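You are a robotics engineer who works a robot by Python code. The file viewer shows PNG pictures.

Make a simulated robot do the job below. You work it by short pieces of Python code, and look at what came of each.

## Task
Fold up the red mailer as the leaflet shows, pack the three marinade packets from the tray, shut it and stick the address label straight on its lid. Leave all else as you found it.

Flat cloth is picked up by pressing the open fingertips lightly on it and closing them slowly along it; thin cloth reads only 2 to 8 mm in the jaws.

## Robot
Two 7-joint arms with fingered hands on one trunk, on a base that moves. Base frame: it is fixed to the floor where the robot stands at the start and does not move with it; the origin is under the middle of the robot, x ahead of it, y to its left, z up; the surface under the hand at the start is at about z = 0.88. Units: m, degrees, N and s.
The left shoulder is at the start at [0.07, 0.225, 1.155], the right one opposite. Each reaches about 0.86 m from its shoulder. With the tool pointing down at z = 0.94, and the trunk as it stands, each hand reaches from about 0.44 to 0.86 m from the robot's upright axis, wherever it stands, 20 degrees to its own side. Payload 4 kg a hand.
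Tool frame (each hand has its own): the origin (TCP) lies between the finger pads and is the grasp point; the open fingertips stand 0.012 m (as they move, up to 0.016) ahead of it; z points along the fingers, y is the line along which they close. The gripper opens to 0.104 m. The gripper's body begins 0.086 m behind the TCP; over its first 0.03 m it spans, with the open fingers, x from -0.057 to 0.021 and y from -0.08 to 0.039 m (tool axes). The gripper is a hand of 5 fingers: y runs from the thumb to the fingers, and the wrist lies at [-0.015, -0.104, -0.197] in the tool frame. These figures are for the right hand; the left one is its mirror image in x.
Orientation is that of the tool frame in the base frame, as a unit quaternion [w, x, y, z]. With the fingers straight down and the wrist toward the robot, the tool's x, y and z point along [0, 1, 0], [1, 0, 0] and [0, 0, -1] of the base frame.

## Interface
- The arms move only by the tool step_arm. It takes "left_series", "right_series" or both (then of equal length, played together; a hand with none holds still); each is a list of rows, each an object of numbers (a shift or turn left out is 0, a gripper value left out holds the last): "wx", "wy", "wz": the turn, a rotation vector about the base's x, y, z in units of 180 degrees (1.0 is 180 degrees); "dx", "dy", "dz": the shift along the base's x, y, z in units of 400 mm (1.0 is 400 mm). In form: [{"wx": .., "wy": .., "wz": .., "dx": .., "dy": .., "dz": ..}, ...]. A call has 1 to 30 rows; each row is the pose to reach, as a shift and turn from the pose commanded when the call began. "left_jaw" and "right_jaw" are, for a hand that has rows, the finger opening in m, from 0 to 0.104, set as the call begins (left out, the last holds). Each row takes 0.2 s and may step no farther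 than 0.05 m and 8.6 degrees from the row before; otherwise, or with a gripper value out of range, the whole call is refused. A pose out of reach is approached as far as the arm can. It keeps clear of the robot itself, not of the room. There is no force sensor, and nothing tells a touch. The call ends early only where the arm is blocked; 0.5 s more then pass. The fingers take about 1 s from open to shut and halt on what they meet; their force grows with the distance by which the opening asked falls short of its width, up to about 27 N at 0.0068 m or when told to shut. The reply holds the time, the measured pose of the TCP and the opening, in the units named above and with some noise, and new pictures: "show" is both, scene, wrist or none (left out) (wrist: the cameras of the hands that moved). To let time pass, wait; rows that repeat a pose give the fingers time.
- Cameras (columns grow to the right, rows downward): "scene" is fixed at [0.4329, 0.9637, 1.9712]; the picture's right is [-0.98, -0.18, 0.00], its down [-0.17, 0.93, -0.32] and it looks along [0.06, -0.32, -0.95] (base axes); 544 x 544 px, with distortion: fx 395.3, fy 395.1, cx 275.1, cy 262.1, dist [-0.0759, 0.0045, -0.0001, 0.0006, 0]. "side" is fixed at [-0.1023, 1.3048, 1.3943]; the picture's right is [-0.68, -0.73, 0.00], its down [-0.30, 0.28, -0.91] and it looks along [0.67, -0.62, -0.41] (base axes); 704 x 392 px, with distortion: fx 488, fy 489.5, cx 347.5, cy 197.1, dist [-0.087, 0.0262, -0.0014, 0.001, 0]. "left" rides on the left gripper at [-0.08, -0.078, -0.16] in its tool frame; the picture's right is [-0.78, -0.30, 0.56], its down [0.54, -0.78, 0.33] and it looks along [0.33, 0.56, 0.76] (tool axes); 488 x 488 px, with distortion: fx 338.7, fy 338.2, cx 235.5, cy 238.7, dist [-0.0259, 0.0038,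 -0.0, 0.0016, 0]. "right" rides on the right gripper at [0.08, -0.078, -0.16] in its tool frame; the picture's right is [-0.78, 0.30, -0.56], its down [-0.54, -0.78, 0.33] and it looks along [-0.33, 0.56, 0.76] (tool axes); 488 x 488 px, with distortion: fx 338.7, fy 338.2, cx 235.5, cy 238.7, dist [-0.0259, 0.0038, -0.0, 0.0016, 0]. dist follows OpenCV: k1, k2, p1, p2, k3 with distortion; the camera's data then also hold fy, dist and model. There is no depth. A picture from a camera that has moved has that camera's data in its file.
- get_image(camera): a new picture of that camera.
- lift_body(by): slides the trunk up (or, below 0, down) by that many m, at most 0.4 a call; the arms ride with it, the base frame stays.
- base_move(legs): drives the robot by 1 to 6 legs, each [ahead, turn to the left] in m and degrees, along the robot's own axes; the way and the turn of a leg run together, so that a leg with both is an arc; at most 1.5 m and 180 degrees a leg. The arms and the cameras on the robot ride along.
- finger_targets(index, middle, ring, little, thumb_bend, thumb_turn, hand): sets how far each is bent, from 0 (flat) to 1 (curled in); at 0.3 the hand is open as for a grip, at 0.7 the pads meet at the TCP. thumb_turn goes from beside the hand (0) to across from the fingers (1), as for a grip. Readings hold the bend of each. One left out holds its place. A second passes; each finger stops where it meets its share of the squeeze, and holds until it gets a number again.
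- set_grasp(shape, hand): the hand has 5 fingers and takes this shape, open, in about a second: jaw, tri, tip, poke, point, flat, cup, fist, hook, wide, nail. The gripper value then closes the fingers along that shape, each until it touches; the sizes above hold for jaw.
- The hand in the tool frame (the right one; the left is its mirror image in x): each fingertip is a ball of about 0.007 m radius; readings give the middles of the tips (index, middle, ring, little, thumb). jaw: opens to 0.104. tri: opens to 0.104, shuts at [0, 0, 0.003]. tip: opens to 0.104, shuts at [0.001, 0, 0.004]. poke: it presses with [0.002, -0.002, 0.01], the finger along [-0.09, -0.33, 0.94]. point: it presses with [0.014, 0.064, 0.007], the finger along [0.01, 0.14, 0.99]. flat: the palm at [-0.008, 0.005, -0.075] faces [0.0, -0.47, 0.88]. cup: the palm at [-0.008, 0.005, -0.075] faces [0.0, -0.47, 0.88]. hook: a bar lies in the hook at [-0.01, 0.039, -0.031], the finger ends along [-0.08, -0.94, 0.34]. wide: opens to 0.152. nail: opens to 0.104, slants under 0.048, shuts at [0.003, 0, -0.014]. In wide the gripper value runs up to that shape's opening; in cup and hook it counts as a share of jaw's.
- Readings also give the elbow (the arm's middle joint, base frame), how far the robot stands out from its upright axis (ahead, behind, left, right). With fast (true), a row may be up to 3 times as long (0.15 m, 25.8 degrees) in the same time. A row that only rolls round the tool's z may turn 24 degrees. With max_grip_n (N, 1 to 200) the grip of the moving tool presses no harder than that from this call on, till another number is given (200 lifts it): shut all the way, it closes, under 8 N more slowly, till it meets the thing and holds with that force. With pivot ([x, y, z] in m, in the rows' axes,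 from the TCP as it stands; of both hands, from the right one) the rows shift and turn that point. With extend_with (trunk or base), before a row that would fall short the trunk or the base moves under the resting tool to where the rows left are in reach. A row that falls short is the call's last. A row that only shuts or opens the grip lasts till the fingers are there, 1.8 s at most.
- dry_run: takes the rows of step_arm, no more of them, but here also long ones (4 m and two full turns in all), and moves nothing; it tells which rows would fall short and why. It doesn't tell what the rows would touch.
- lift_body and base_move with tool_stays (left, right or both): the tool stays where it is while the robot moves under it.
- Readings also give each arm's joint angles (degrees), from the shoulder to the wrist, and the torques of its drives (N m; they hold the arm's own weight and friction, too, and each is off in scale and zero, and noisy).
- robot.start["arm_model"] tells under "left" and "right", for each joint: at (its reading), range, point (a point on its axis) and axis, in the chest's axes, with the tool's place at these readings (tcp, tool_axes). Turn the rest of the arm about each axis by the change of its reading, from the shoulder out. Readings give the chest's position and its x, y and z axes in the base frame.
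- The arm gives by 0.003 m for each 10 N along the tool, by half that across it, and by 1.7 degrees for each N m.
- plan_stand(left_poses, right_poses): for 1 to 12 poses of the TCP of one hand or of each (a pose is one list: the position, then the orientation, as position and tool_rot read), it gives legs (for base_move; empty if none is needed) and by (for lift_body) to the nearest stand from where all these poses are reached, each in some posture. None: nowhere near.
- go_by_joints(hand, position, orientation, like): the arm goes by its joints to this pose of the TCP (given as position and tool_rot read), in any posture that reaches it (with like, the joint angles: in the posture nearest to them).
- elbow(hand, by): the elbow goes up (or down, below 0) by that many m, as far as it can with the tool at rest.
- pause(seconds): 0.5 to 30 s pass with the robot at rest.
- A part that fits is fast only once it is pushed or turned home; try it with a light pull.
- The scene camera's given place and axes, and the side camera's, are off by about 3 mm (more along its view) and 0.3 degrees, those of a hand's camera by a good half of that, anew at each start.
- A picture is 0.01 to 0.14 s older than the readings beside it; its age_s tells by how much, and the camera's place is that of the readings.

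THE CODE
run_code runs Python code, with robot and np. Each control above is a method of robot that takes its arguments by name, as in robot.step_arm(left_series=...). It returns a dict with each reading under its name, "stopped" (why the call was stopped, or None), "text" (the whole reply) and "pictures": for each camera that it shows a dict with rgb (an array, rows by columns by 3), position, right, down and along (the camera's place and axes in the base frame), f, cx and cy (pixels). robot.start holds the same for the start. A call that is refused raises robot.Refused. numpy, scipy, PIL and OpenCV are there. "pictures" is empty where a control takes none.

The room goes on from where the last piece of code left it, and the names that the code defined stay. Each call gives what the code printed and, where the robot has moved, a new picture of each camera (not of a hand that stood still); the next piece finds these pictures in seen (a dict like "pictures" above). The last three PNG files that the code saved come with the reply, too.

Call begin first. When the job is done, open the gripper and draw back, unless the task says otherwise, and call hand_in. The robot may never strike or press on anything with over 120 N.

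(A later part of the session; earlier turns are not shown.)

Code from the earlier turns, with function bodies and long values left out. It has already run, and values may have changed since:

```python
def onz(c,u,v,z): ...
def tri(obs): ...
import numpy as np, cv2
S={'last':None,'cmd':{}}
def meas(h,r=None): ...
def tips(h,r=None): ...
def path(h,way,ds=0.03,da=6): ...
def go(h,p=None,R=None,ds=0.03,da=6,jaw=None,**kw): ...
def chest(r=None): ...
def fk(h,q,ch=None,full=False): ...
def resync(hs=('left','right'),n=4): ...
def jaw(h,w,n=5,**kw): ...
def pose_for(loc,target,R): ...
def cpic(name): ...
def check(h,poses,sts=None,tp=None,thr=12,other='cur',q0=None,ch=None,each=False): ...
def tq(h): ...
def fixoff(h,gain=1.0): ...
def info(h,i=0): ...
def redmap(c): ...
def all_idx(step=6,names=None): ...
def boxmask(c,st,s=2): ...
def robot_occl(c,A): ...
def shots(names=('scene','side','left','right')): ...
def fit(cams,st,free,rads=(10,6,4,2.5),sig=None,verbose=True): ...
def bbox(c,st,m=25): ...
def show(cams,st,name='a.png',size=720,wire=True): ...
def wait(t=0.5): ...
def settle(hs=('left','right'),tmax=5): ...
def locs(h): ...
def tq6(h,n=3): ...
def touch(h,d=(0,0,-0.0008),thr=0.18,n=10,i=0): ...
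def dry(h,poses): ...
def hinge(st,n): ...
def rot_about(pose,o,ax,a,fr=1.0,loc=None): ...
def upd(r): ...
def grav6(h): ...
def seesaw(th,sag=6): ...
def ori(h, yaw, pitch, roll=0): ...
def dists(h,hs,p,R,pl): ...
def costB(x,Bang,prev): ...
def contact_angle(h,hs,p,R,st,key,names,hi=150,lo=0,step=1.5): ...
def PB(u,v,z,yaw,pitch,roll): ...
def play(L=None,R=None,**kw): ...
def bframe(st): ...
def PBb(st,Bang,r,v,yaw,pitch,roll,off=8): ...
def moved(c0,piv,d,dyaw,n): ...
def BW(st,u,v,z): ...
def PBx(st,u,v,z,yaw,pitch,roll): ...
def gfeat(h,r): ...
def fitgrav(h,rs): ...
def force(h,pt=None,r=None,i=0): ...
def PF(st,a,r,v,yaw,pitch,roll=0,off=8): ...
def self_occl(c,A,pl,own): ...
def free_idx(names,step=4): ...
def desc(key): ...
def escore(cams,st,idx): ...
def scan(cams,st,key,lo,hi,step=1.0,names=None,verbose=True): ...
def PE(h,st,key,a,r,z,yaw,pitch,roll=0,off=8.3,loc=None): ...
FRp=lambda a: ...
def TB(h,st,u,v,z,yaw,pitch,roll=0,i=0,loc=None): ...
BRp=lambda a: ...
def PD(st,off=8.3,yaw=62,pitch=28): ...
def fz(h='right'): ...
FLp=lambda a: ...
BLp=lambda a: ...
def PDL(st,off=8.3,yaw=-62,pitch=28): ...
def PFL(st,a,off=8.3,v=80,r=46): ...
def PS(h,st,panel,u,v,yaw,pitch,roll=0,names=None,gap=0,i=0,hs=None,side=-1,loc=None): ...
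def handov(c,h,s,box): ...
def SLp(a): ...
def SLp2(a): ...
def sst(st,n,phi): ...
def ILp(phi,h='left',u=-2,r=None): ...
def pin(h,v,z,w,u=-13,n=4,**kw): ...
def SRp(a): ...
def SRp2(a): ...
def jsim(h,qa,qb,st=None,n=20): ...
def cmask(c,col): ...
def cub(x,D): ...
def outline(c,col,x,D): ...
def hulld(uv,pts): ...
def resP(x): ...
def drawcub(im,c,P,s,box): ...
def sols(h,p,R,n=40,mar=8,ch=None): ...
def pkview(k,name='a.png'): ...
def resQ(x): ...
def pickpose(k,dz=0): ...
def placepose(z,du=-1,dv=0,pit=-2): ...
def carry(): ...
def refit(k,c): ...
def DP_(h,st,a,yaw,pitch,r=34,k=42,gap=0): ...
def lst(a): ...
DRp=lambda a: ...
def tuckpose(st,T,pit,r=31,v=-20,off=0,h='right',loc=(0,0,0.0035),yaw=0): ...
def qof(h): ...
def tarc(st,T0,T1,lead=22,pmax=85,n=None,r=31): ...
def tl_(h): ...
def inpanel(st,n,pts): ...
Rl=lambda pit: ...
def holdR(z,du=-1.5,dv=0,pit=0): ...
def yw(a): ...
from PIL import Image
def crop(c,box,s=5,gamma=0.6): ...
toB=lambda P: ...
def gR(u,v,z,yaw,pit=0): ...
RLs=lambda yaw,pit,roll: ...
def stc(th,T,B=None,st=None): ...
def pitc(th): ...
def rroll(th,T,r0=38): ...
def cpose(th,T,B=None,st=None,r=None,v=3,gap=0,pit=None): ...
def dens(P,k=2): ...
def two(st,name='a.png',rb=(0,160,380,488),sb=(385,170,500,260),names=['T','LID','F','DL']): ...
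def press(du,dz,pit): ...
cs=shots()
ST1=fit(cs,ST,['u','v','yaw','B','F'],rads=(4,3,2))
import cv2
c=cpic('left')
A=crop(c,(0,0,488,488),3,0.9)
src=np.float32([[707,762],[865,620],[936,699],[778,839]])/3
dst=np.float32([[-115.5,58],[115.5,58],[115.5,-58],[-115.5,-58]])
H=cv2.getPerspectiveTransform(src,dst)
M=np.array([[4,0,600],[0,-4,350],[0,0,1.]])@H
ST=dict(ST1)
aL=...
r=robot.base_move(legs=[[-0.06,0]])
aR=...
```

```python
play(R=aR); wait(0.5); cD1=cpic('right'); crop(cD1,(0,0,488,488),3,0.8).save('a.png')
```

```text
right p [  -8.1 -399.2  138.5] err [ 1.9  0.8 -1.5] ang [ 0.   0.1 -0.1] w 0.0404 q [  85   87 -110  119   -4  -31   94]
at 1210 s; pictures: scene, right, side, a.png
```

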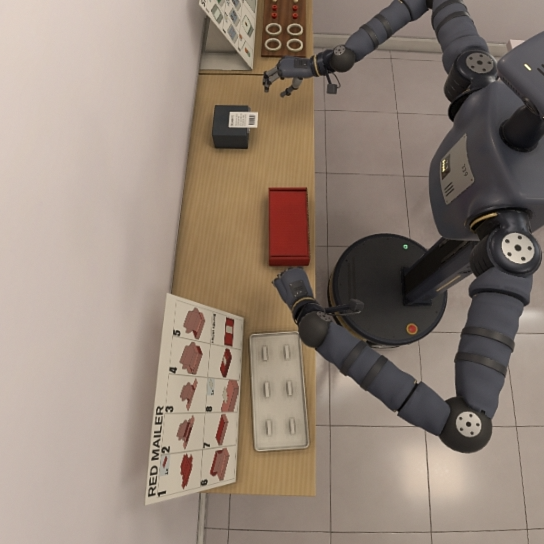

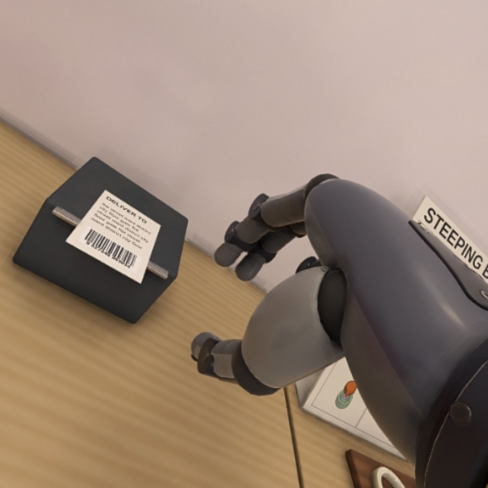

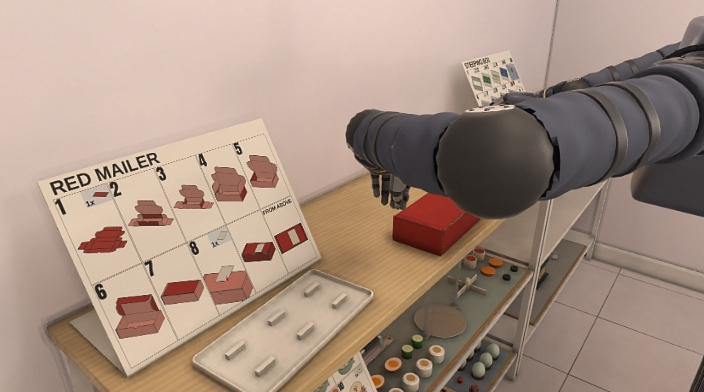

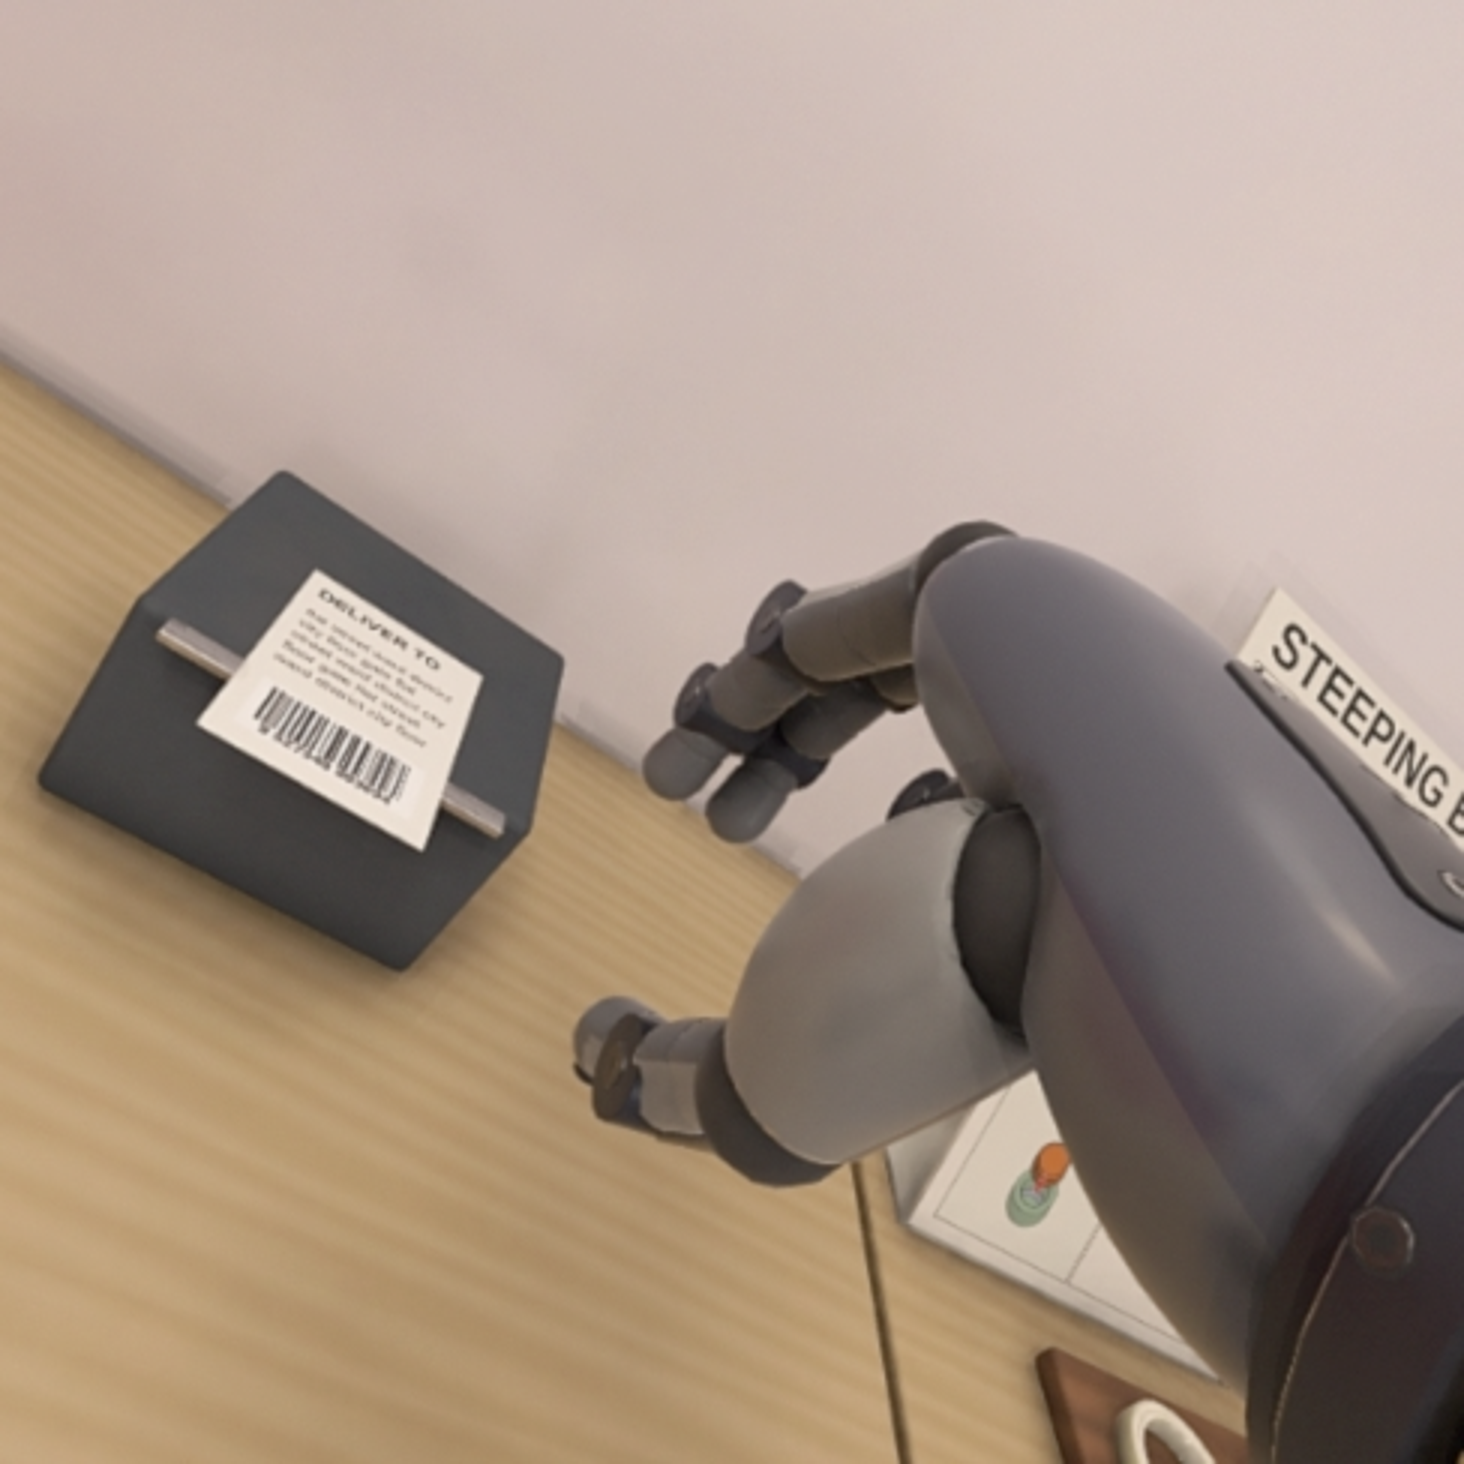

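```python
aR=path('right',[(np.array([0.0,-0.39,0.11]),ori('right',0,48)),(np.array([0.005,-0.385,0.078]),ori('right',0,64))],0.03,6); _=check('right',aR,ST,thr=70); dry('right',aR)
```

```text
right ik 0.0001 q [  61   68 -117   99  -70  -73  150] {'table': (42.1, 't3', 5), 'disp': (49.9, 'iT', 5), 'label': (21.2, 'iT', 5)}
dry: every row is in reach
right fingertips at the last pose, as now bent (base frame): [[0.607, 0.114, 0.98], [0.609, 0.097, 0.98], [0.544, 0.071, 0.976], [0.539, 0.059, 0.978], [0.583, 0.102, 0.931]]
at 1210 s; pictures: scene, side
```

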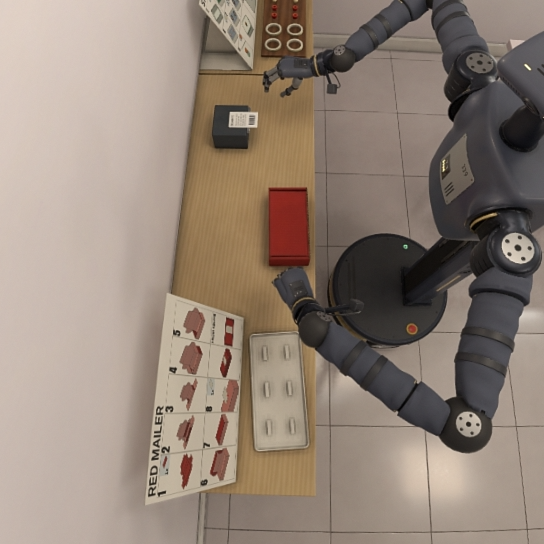

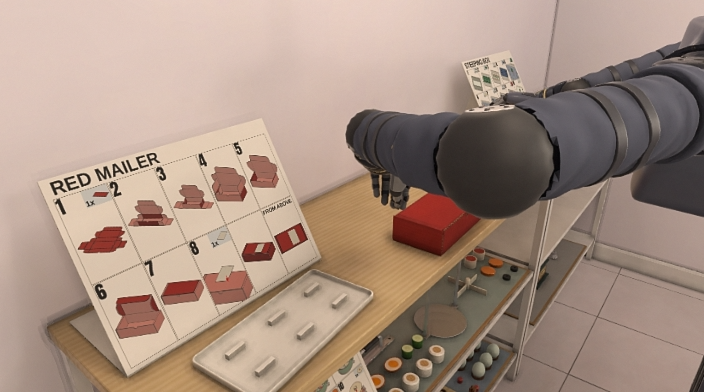

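```python
print(np.round(fk('right',qof('right'),None,True)[2][3]*1000))
r=robot.elbow(hand='right',by=-0.17); upd(r); print(r['stopped'],qof('right').round(),np.round(fk('right',qof('right'),None,True)[2][3]*1000))
_=check('right',aR,ST,thr=70); play(R=aR); fixoff('right'); wait(0.5); cD2=cpic('right'); crop(cD2,(0,0,488,488),3,0.8).save('a.png')
```

```text
[-446. -559.  377.]
None [ -1.  69. -10. 119.  20. -35.  53.] [-461. -538.  268.]
right ik 0.0 q [-12  18  14  99 -27  14  48] {'table': (42.1, 't3', 5), 'disp': (49.9, 'iT', 5), 'label': (21.2, 'iT', 5)}
right p [   5.1 -384.1   76.3] err [ 0.1  0.9 -1.7] ang [ 0.1 -0.2  0.3] w 0.0404 q [-12  22  11  99 -11  13  35]
at 1216 s; pictures: scene, right, side, a.png
```

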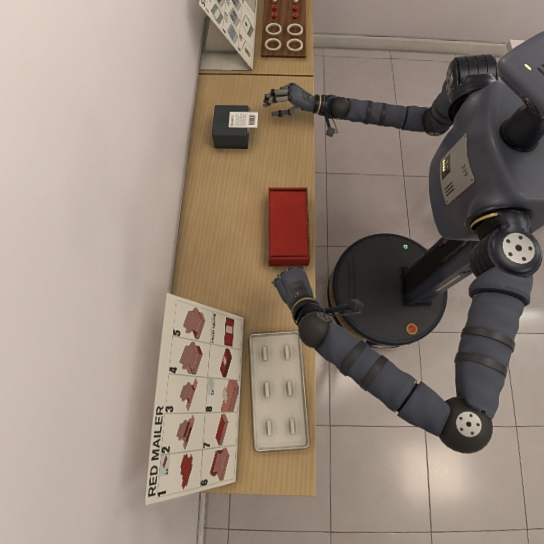

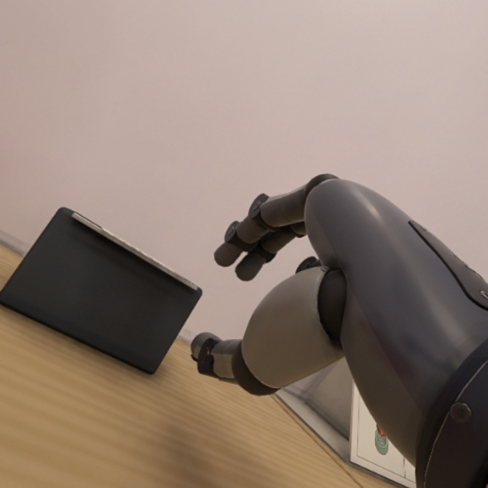

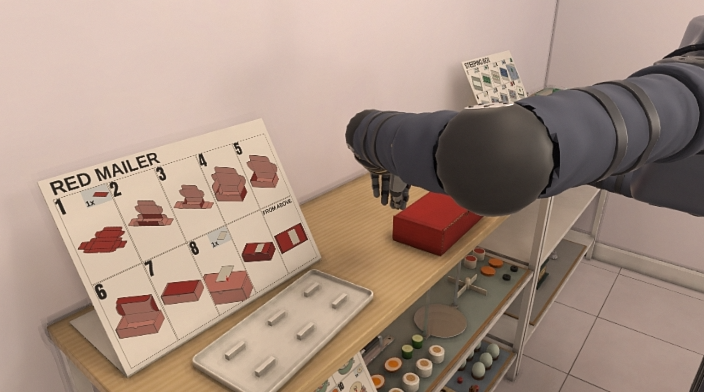

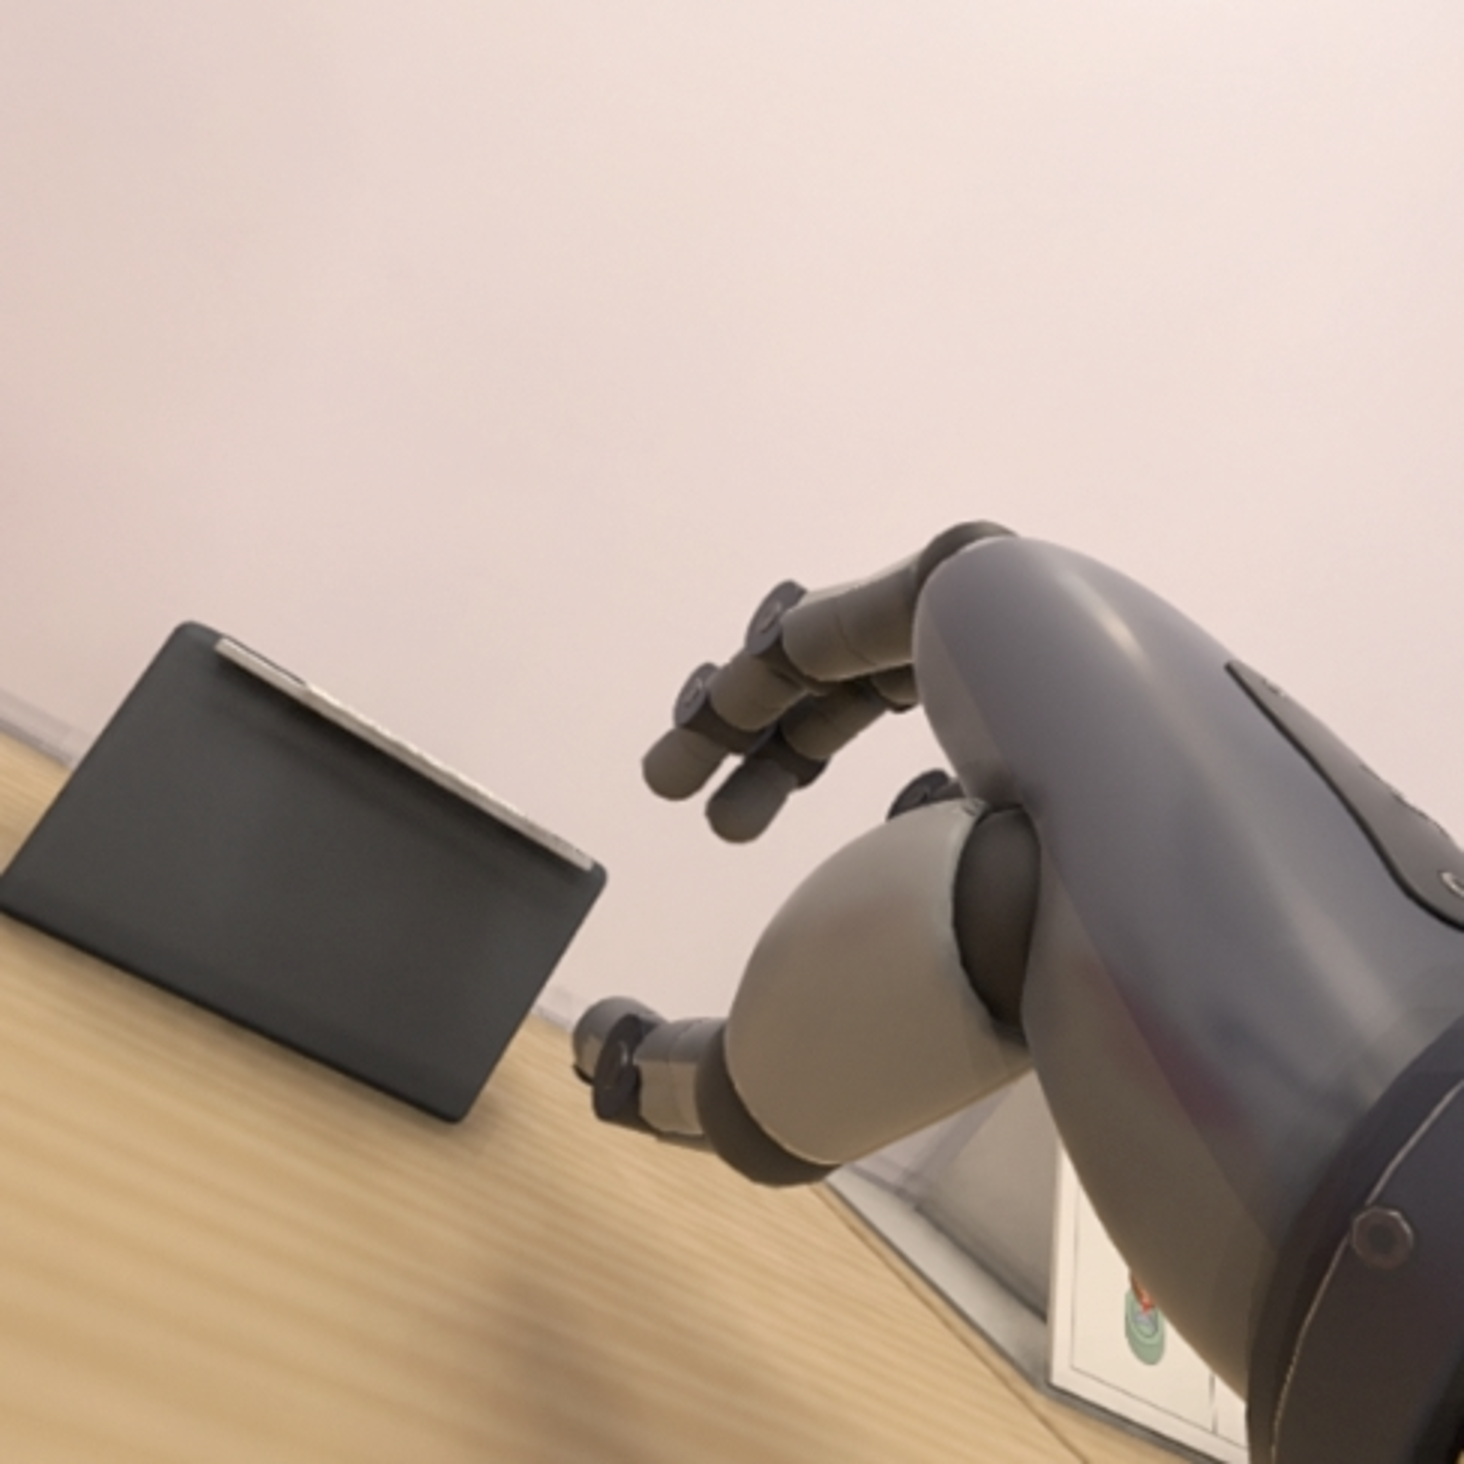

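```python
print('cam z',cD2['position'])
for zz in (0.074,0.076):
    Pn_={n:np.round(np.array(onz(cD1,px[0]/3-0.33,px[1]/3-0.33,zz))*1000,1) for n,px in dict(BL=(317,569),BR=(484,678),FR=(423,851),FL=(196,723),barL=(156,632),barR=(499,828),dBL=(282,470),dBR=(565,660),dFL=(138,603),dFR=(528,830)).items()}
    print(zz,Pn_); print('len',np.linalg.norm(Pn_['BL']-Pn_['FL']),np.linalg.norm(Pn_['BR']-Pn_['FR']),'wid',np.linalg.norm(Pn_['FR']-Pn_['FL']),np.linalg.norm(Pn_['BR']-Pn_['BL']))
for n,a,b in (('barL',(156,634),(217,646)),('barR',(499,830),(592,866)),('dFL',(138,603),(183,620)),('dFR',(528,830),(607,872)),('dbotR',(403,970),(460,1122))):
    t=tri([(cD1,a[0]/3-0.33,a[1]/3-0.33),(cD2,b[0]/3-0.33,b[1]/3-0.33)]); print(n,np.round(t[0]*1000,1),np.round(t[1],1))
cS=cpic('scene')
for px in ((228.8,111.8),(258,112),(257.5,127.8),(228.3,127.5)): print(np.round(np.array(onz(cS,px[0]-0.45,px[1]-0.45,0.075))*1000,1))
A=crop(cD2,(50,190,220,310),8,0.8); A.save('a.png')
```

```text
cam z [-0.1771 -0.3041  0.0773]
0.074 {'BL': array([ 139.1, -307.5,   74. ]), 'BR': array([ 138.2, -369.7,   74. ]), 'FR': array([  44.9, -369.2,   74. ]), 'FL': array([  44.8, -307.7,   74. ]), 'barL': array([  67.5, -287.2,   74. ]), 'barR': array([  69.9, -387.7,   74. ]), 'dBL': array([ 184.6, -278.6,   74. ]), 'dBR': array([ 184.5, -397.3,   74. ]), 'dFL': array([  74.1, -279.4,   74. ]), 'dFR': array([  76.3, -396.6,   74. ])}
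len 94.30021208883892 93.30133975458229 wid 61.50008130075927 62.20651091324765
0.076 {'BL': array([ 135.5, -307.6,   76. ]), 'BR': array([ 134.6, -369.1,   76. ]), 'FR': array([  42.4, -368.6,   76. ]), 'FL': array([  42.3, -307.9,   76. ]), 'barL': array([  64.8, -287.6,   76. ]), 'barR': array([  67.1, -386.9,   76. ]), 'dBL': array([ 180.4, -279.1,   76. ]), 'dBR': array([ 180.3, -396.4,   76. ]), 'dFL': array([  71.3, -279.9,   76. ]), 'dFR': array([  73.4, -395.6,   76. ])}
len 93.20048283136735 92.20135573840548 wid 60.700082372267055 61.50658501331382
barL [  68.  -287.1   73.1] [0.4 0.5]
barR [  70.  -388.    73.4] [0.1 0.1]
dFL [  74.1 -278.5   74.1] [1.3 1.5]
dFR [  76.9 -395.7   73.8] [1.1 1.2]
dbotR [  79.1 -396.6    1.2] [0.6 0.8]
[ 137.3 -371.8   75. ]
[  42.8 -373.1   75. ]
[  41.7 -310.6   75. ]
[ 134.6 -309.7   75. ]
at 1216 s; pictures: a.png
```

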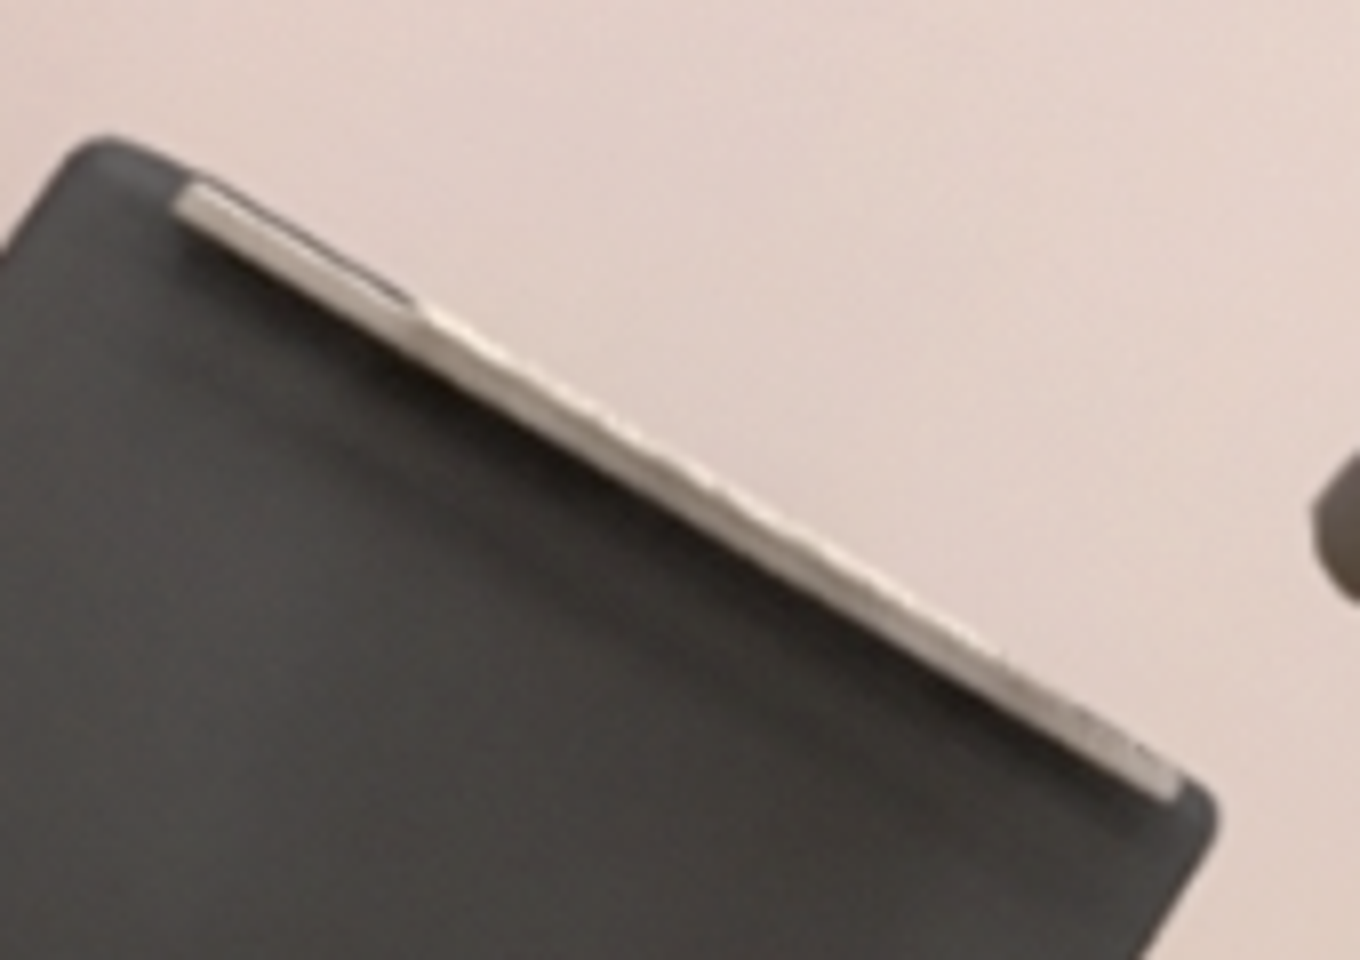

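```python
jaw('right',0.026,n=4)
def lp(u,v,z,pit=68,yaw=0):
    R_=ori('right',yaw,pit); return (pose_for(np.array([0,0,0.0035]),np.array([u,v,z])/1000,R_),R_)
aR=path('right',[lp(12,-339.5,77),lp(38,-339.5,75.5)],0.015,4); _=check('right',aR+[lp(54,-339.5,75)],ST,thr=40); dry('right',aR+[lp(54,-339.5,75)])
play(R=aR); print(fixoff('right')*1000); print(np.round(tips('right')[[0,1,4]]*1000,1))
c=cpic('right'); crop(c,(80,140,380,440),4,0.8).save('a.png')
```

```text
right ik 0.0 q [ -3  13   8  92 -15  16  29] {'table': (13.2, 'wr', 5), 'disp': (12.0, 'iT', 5), 'label': (-8.6, 'tT', 5)}
dry: every row is in reach
right fingertips at the last pose, as now bent (base frame): [[0.641, 0.165, 0.975], [0.644, 0.147, 0.975], [0.582, 0.122, 0.972], [0.577, 0.109, 0.974], [0.626, 0.153, 0.937]]
right p [  34.7 -340.4   78.2] err [-0.1 -0.9  1.4] ang [0.2 0.1 0.2] w 0.0259 q [ -6  14   9  96 -14  15  30]
[-0.0552 -0.9296  1.3889]
[[  45.5 -331.6   95. ]
 [  45.5 -350.2   94.9]
 [  30.1 -340.1   58.5]]
at 1219 s; pictures: scene, right, side, a.png
```

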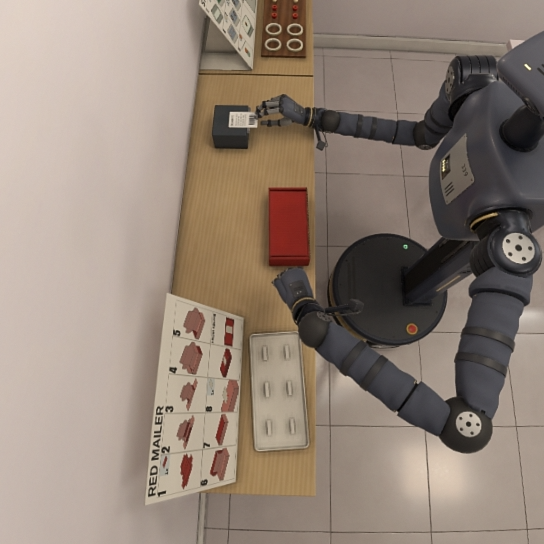

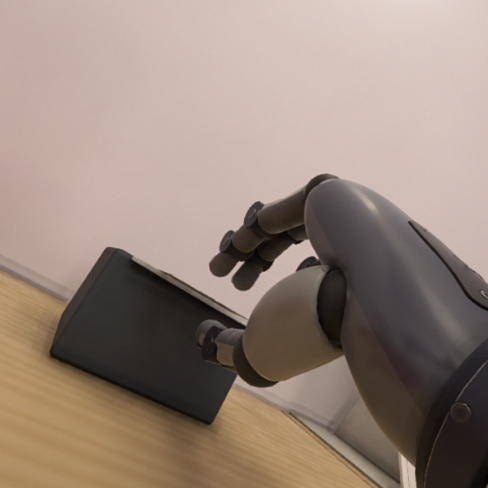

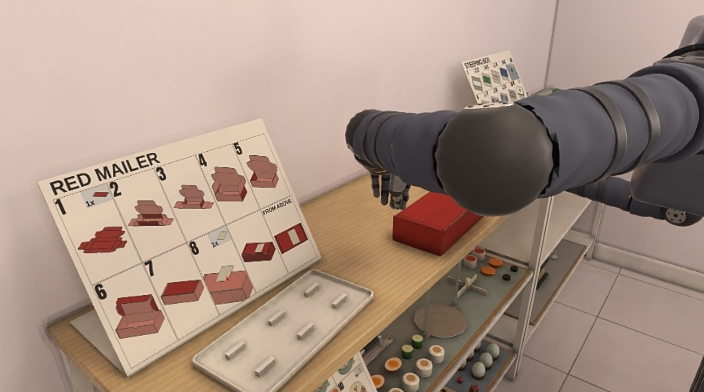

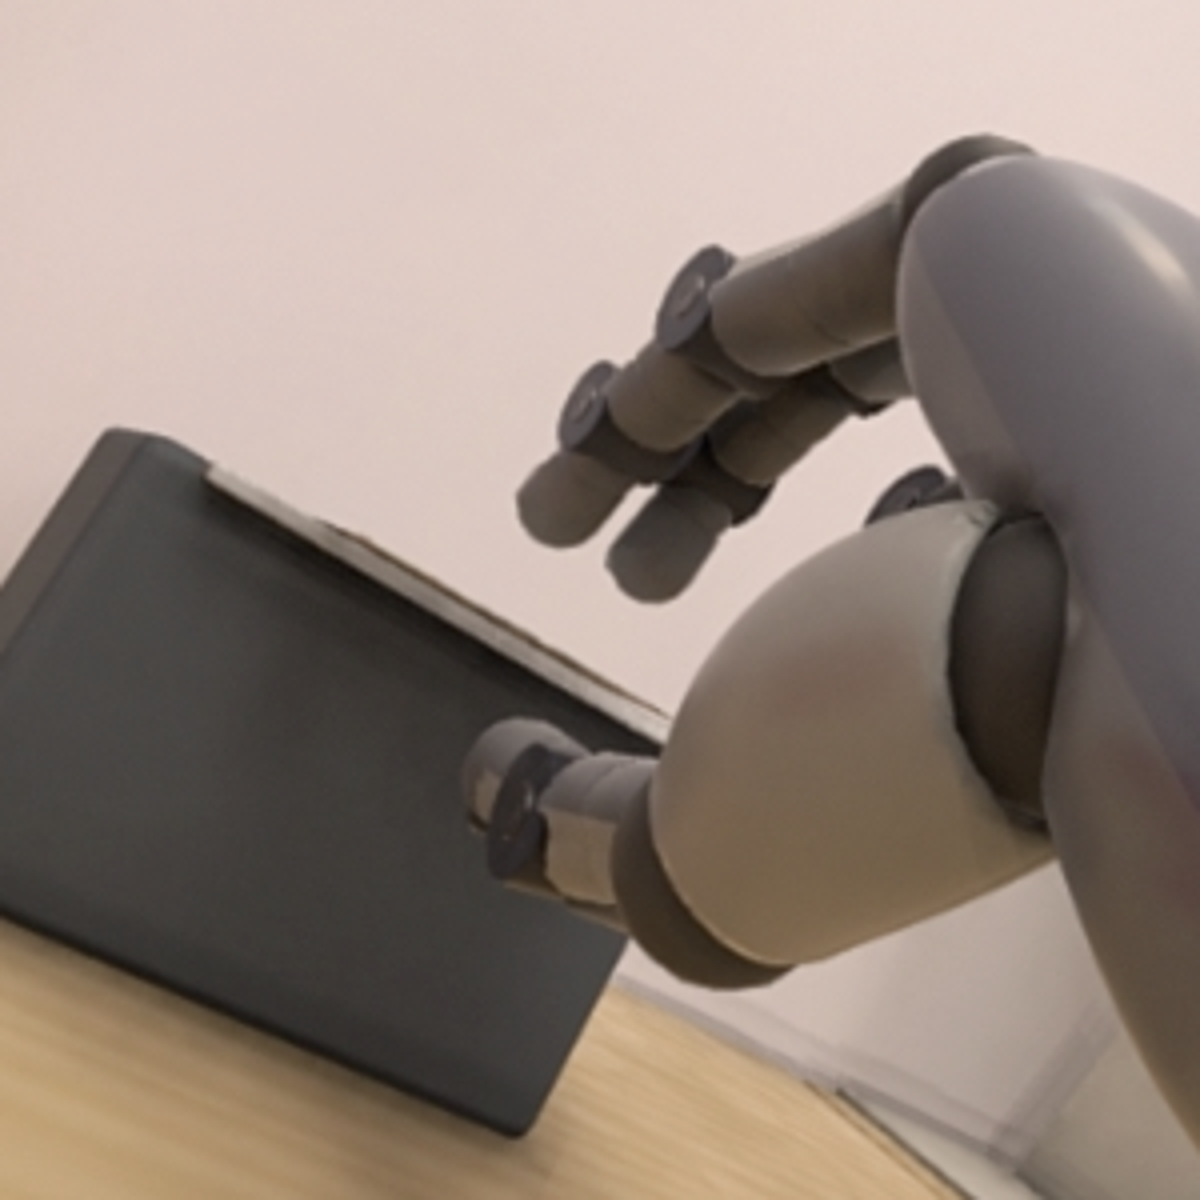

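```python
aL=path('left',[(np.array([-0.05,0.10,0.15]),ori('left',-85,22)),(np.array([-0.06,-0.07,0.15]),ori('left',-98,30))],0.035,6); r_=check('left',aL,ST,thr=70); dry('left',aL)
```

```text
left ik 0.0 q [ 76  30 -90  88 141 -41 -74] {}
dry: every row is in reach
left fingertips at the last pose, as now bent (base frame): [[0.476, 0.401, 1.028], [0.493, 0.402, 1.029], [0.51, 0.402, 1.032], [0.525, 0.407, 1.044], [0.484, 0.405, 1.031]]
at 1219 s; pictures: scene, side
```

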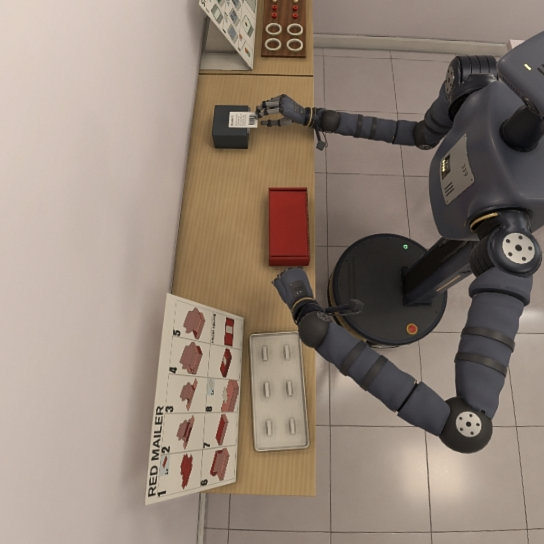

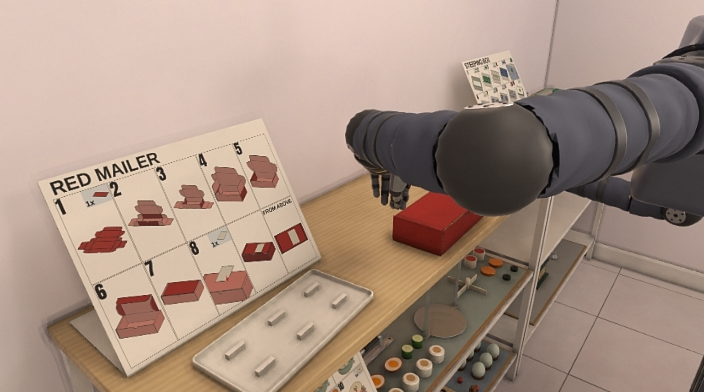

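```python
aL=path('left',[(np.array([-0.04,0.10,0.13]),ori('left',-75,14)),(np.array([-0.02,-0.09,0.115]),ori('left',-75,15))],0.035,6); r_=check('left',aL,ST,thr=70); dry('left',aL); play(L=aL)
go('right',*lp(54.5,-339.5,75),ds=0.006); print(fixoff('right')*1000)
go('right',*lp(54.5,-339.5,75),quiet=True); print(np.round(tips('right')[[0,1,4]]*1000,1), np.round((meas('right')[0]-S['cmd']['right'][0])*1000,1))
def lv(name='a.png',lb=(120,20,360,220),rb=(80,140,380,440),sb=(200,90,300,160)):
    global cs
    cs=shots(); A=crop(cs['left'],lb,4,0.8); B_=crop(cs['right'],rb,3,0.8); C=crop(cs['scene'],sb,7,0.8)
    im=Image.new('RGB',(A.width+B_.width,max(A.height,B_.height)+C.height)); im.paste(A,(0,0)); im.paste(B_,(A.width,0)); im.paste(C,(0,max(A.height,B_.height))); im.save(name)
lv()
```

```text
left ik 0.0 q [  92   21 -112   91  108  -17  -19] {'B': (44.0, 'mT', 9), 'LID': (43.9, 'mT', 9), 'BL': (65.9, 'mT', 2), 'SL': (60.9, 'iT', 2), 'PL': (60.9, 'iT', 2), 'IL': (61.3, 'mT', 3), 'DL': (61.2, 'mT', 3), 'BR': (47.7, 'mT', 9), 'SR': (43.9, 'iT', 9), 'PR': (43.6, 'iT', 9), 'IR': (43.7, 'iT', 9), 'DR': (43.9, 'mT', 9)}
dry: every row is in reach
left fingertips at the last pose, as now bent (base frame): [[0.52, 0.386, 0.992], [0.536, 0.393, 0.993], [0.551, 0.399, 0.996], [0.565, 0.406, 1.008], [0.526, 0.392, 0.995]]
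left p [-21.3 -89.9 114.6] err [-1.3  0.1 -0.4] ang [ 0.5  0.  -0.3] w 0.0 q [  91   22 -111   92  104  -19  -16]
right p [  51.1 -337.9   76.2] err [-0.1  1.6 -0.1] ang [0.2 0.2 0.1] w 0.0259 q [ -3  13   9  93 -16  16  31]
[-0.1332  1.5535 -0.1111]
[[  63.2 -330.3   92. ]
 [  63.2 -348.9   91.9]
 [  47.7 -338.7   55.5]] [ 1.1  0.4 -1.1]
at 1223 s; pictures: scene, right, left, side, a.png
```

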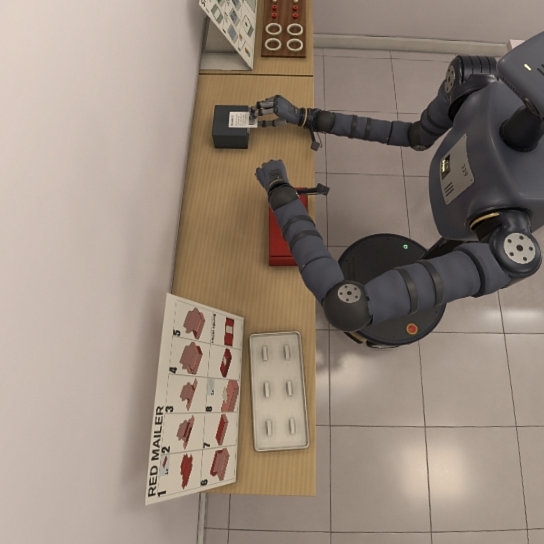

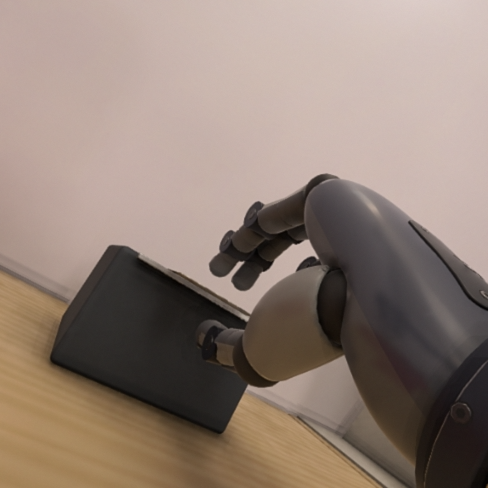

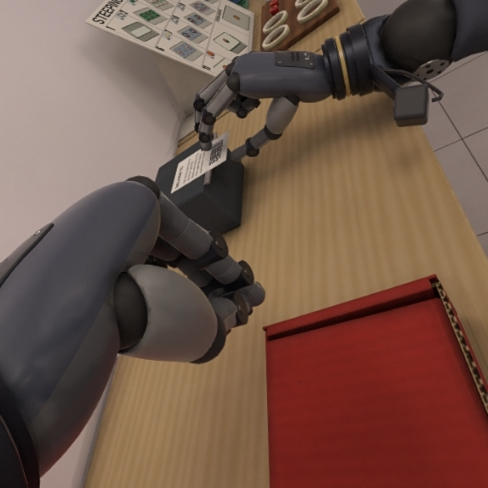

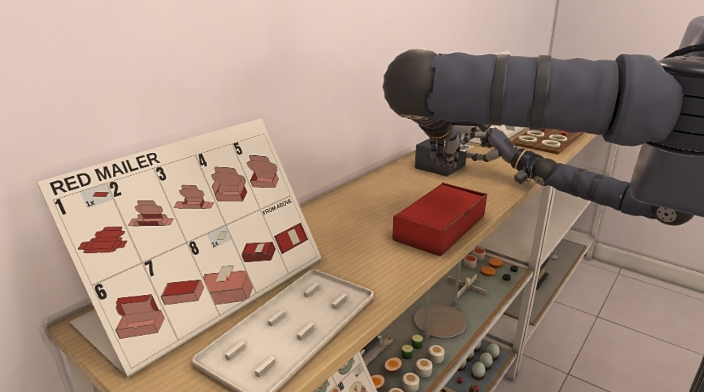

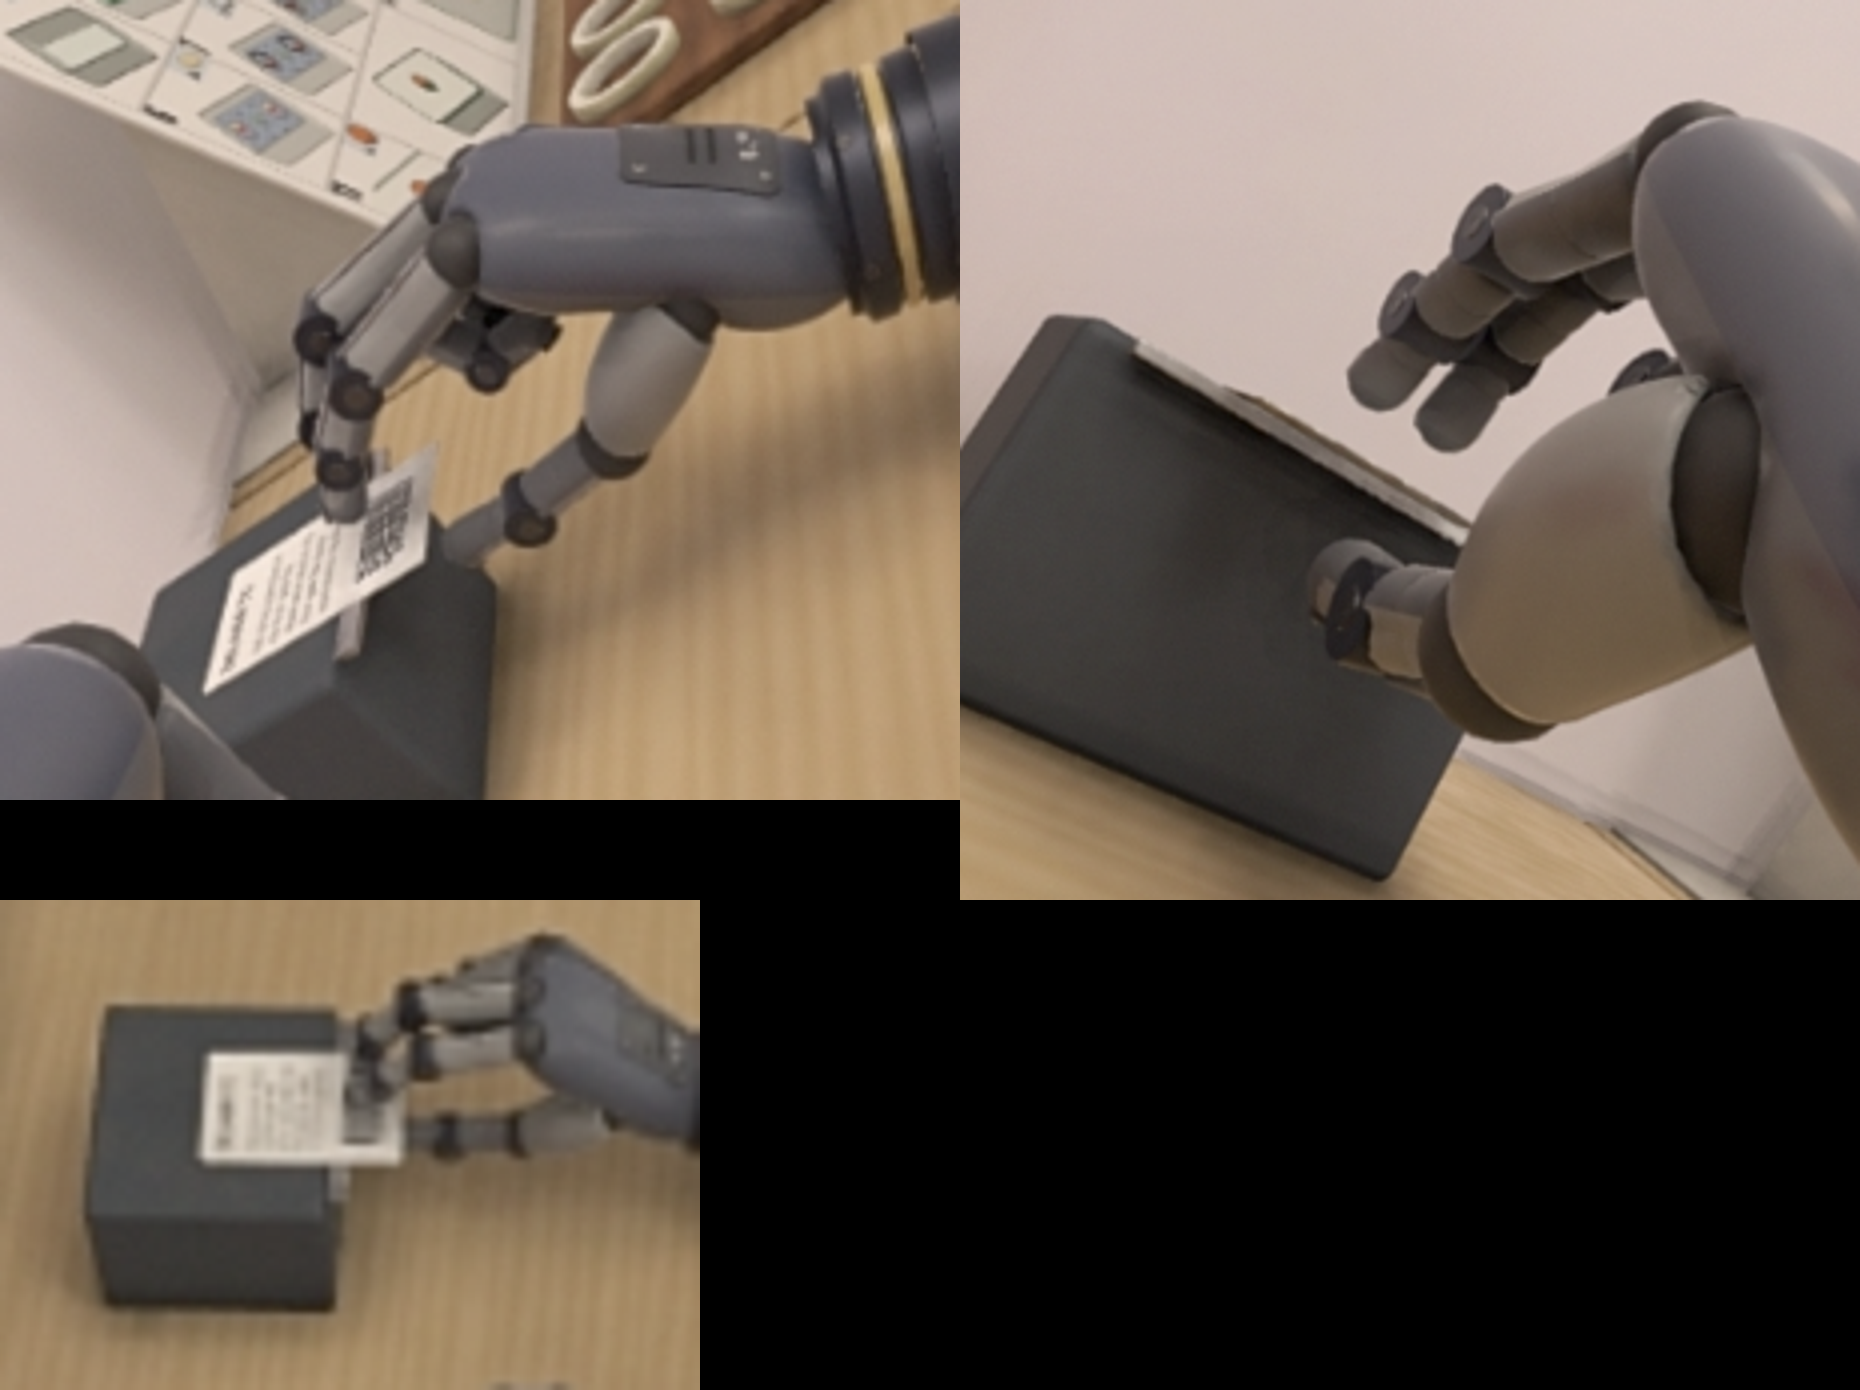

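```python
go('right',*lp(54,-339.5,76),quiet=True)
jaw('right',0.012,n=4,max_grip_n=7); print(np.round(tips('right')[[0,1,4]]*1000,1))
jaw('right',0.0,n=9,max_grip_n=7); print(S['last']['right_grip_width'],np.round(tips('right')[[0,1,4]]*1000,1)); print(tl_('right'))
lv()
```

```text
[[  59.7 -330.8   89.4]
 [  59.2 -348.7   88.5]
 [  48.3 -339.3   64. ]]
0.0 [[  56.2 -330.3   82.2]
 [  57.  -348.9   82.3]
 [  51.4 -338.8   71.3]]
[[9.1, 5.7, 3.4], [-9.5, 6.1, 4.1], [0.6, -6.2, 3.1]]
at 1227 s; pictures: scene, right, side, a.png
```

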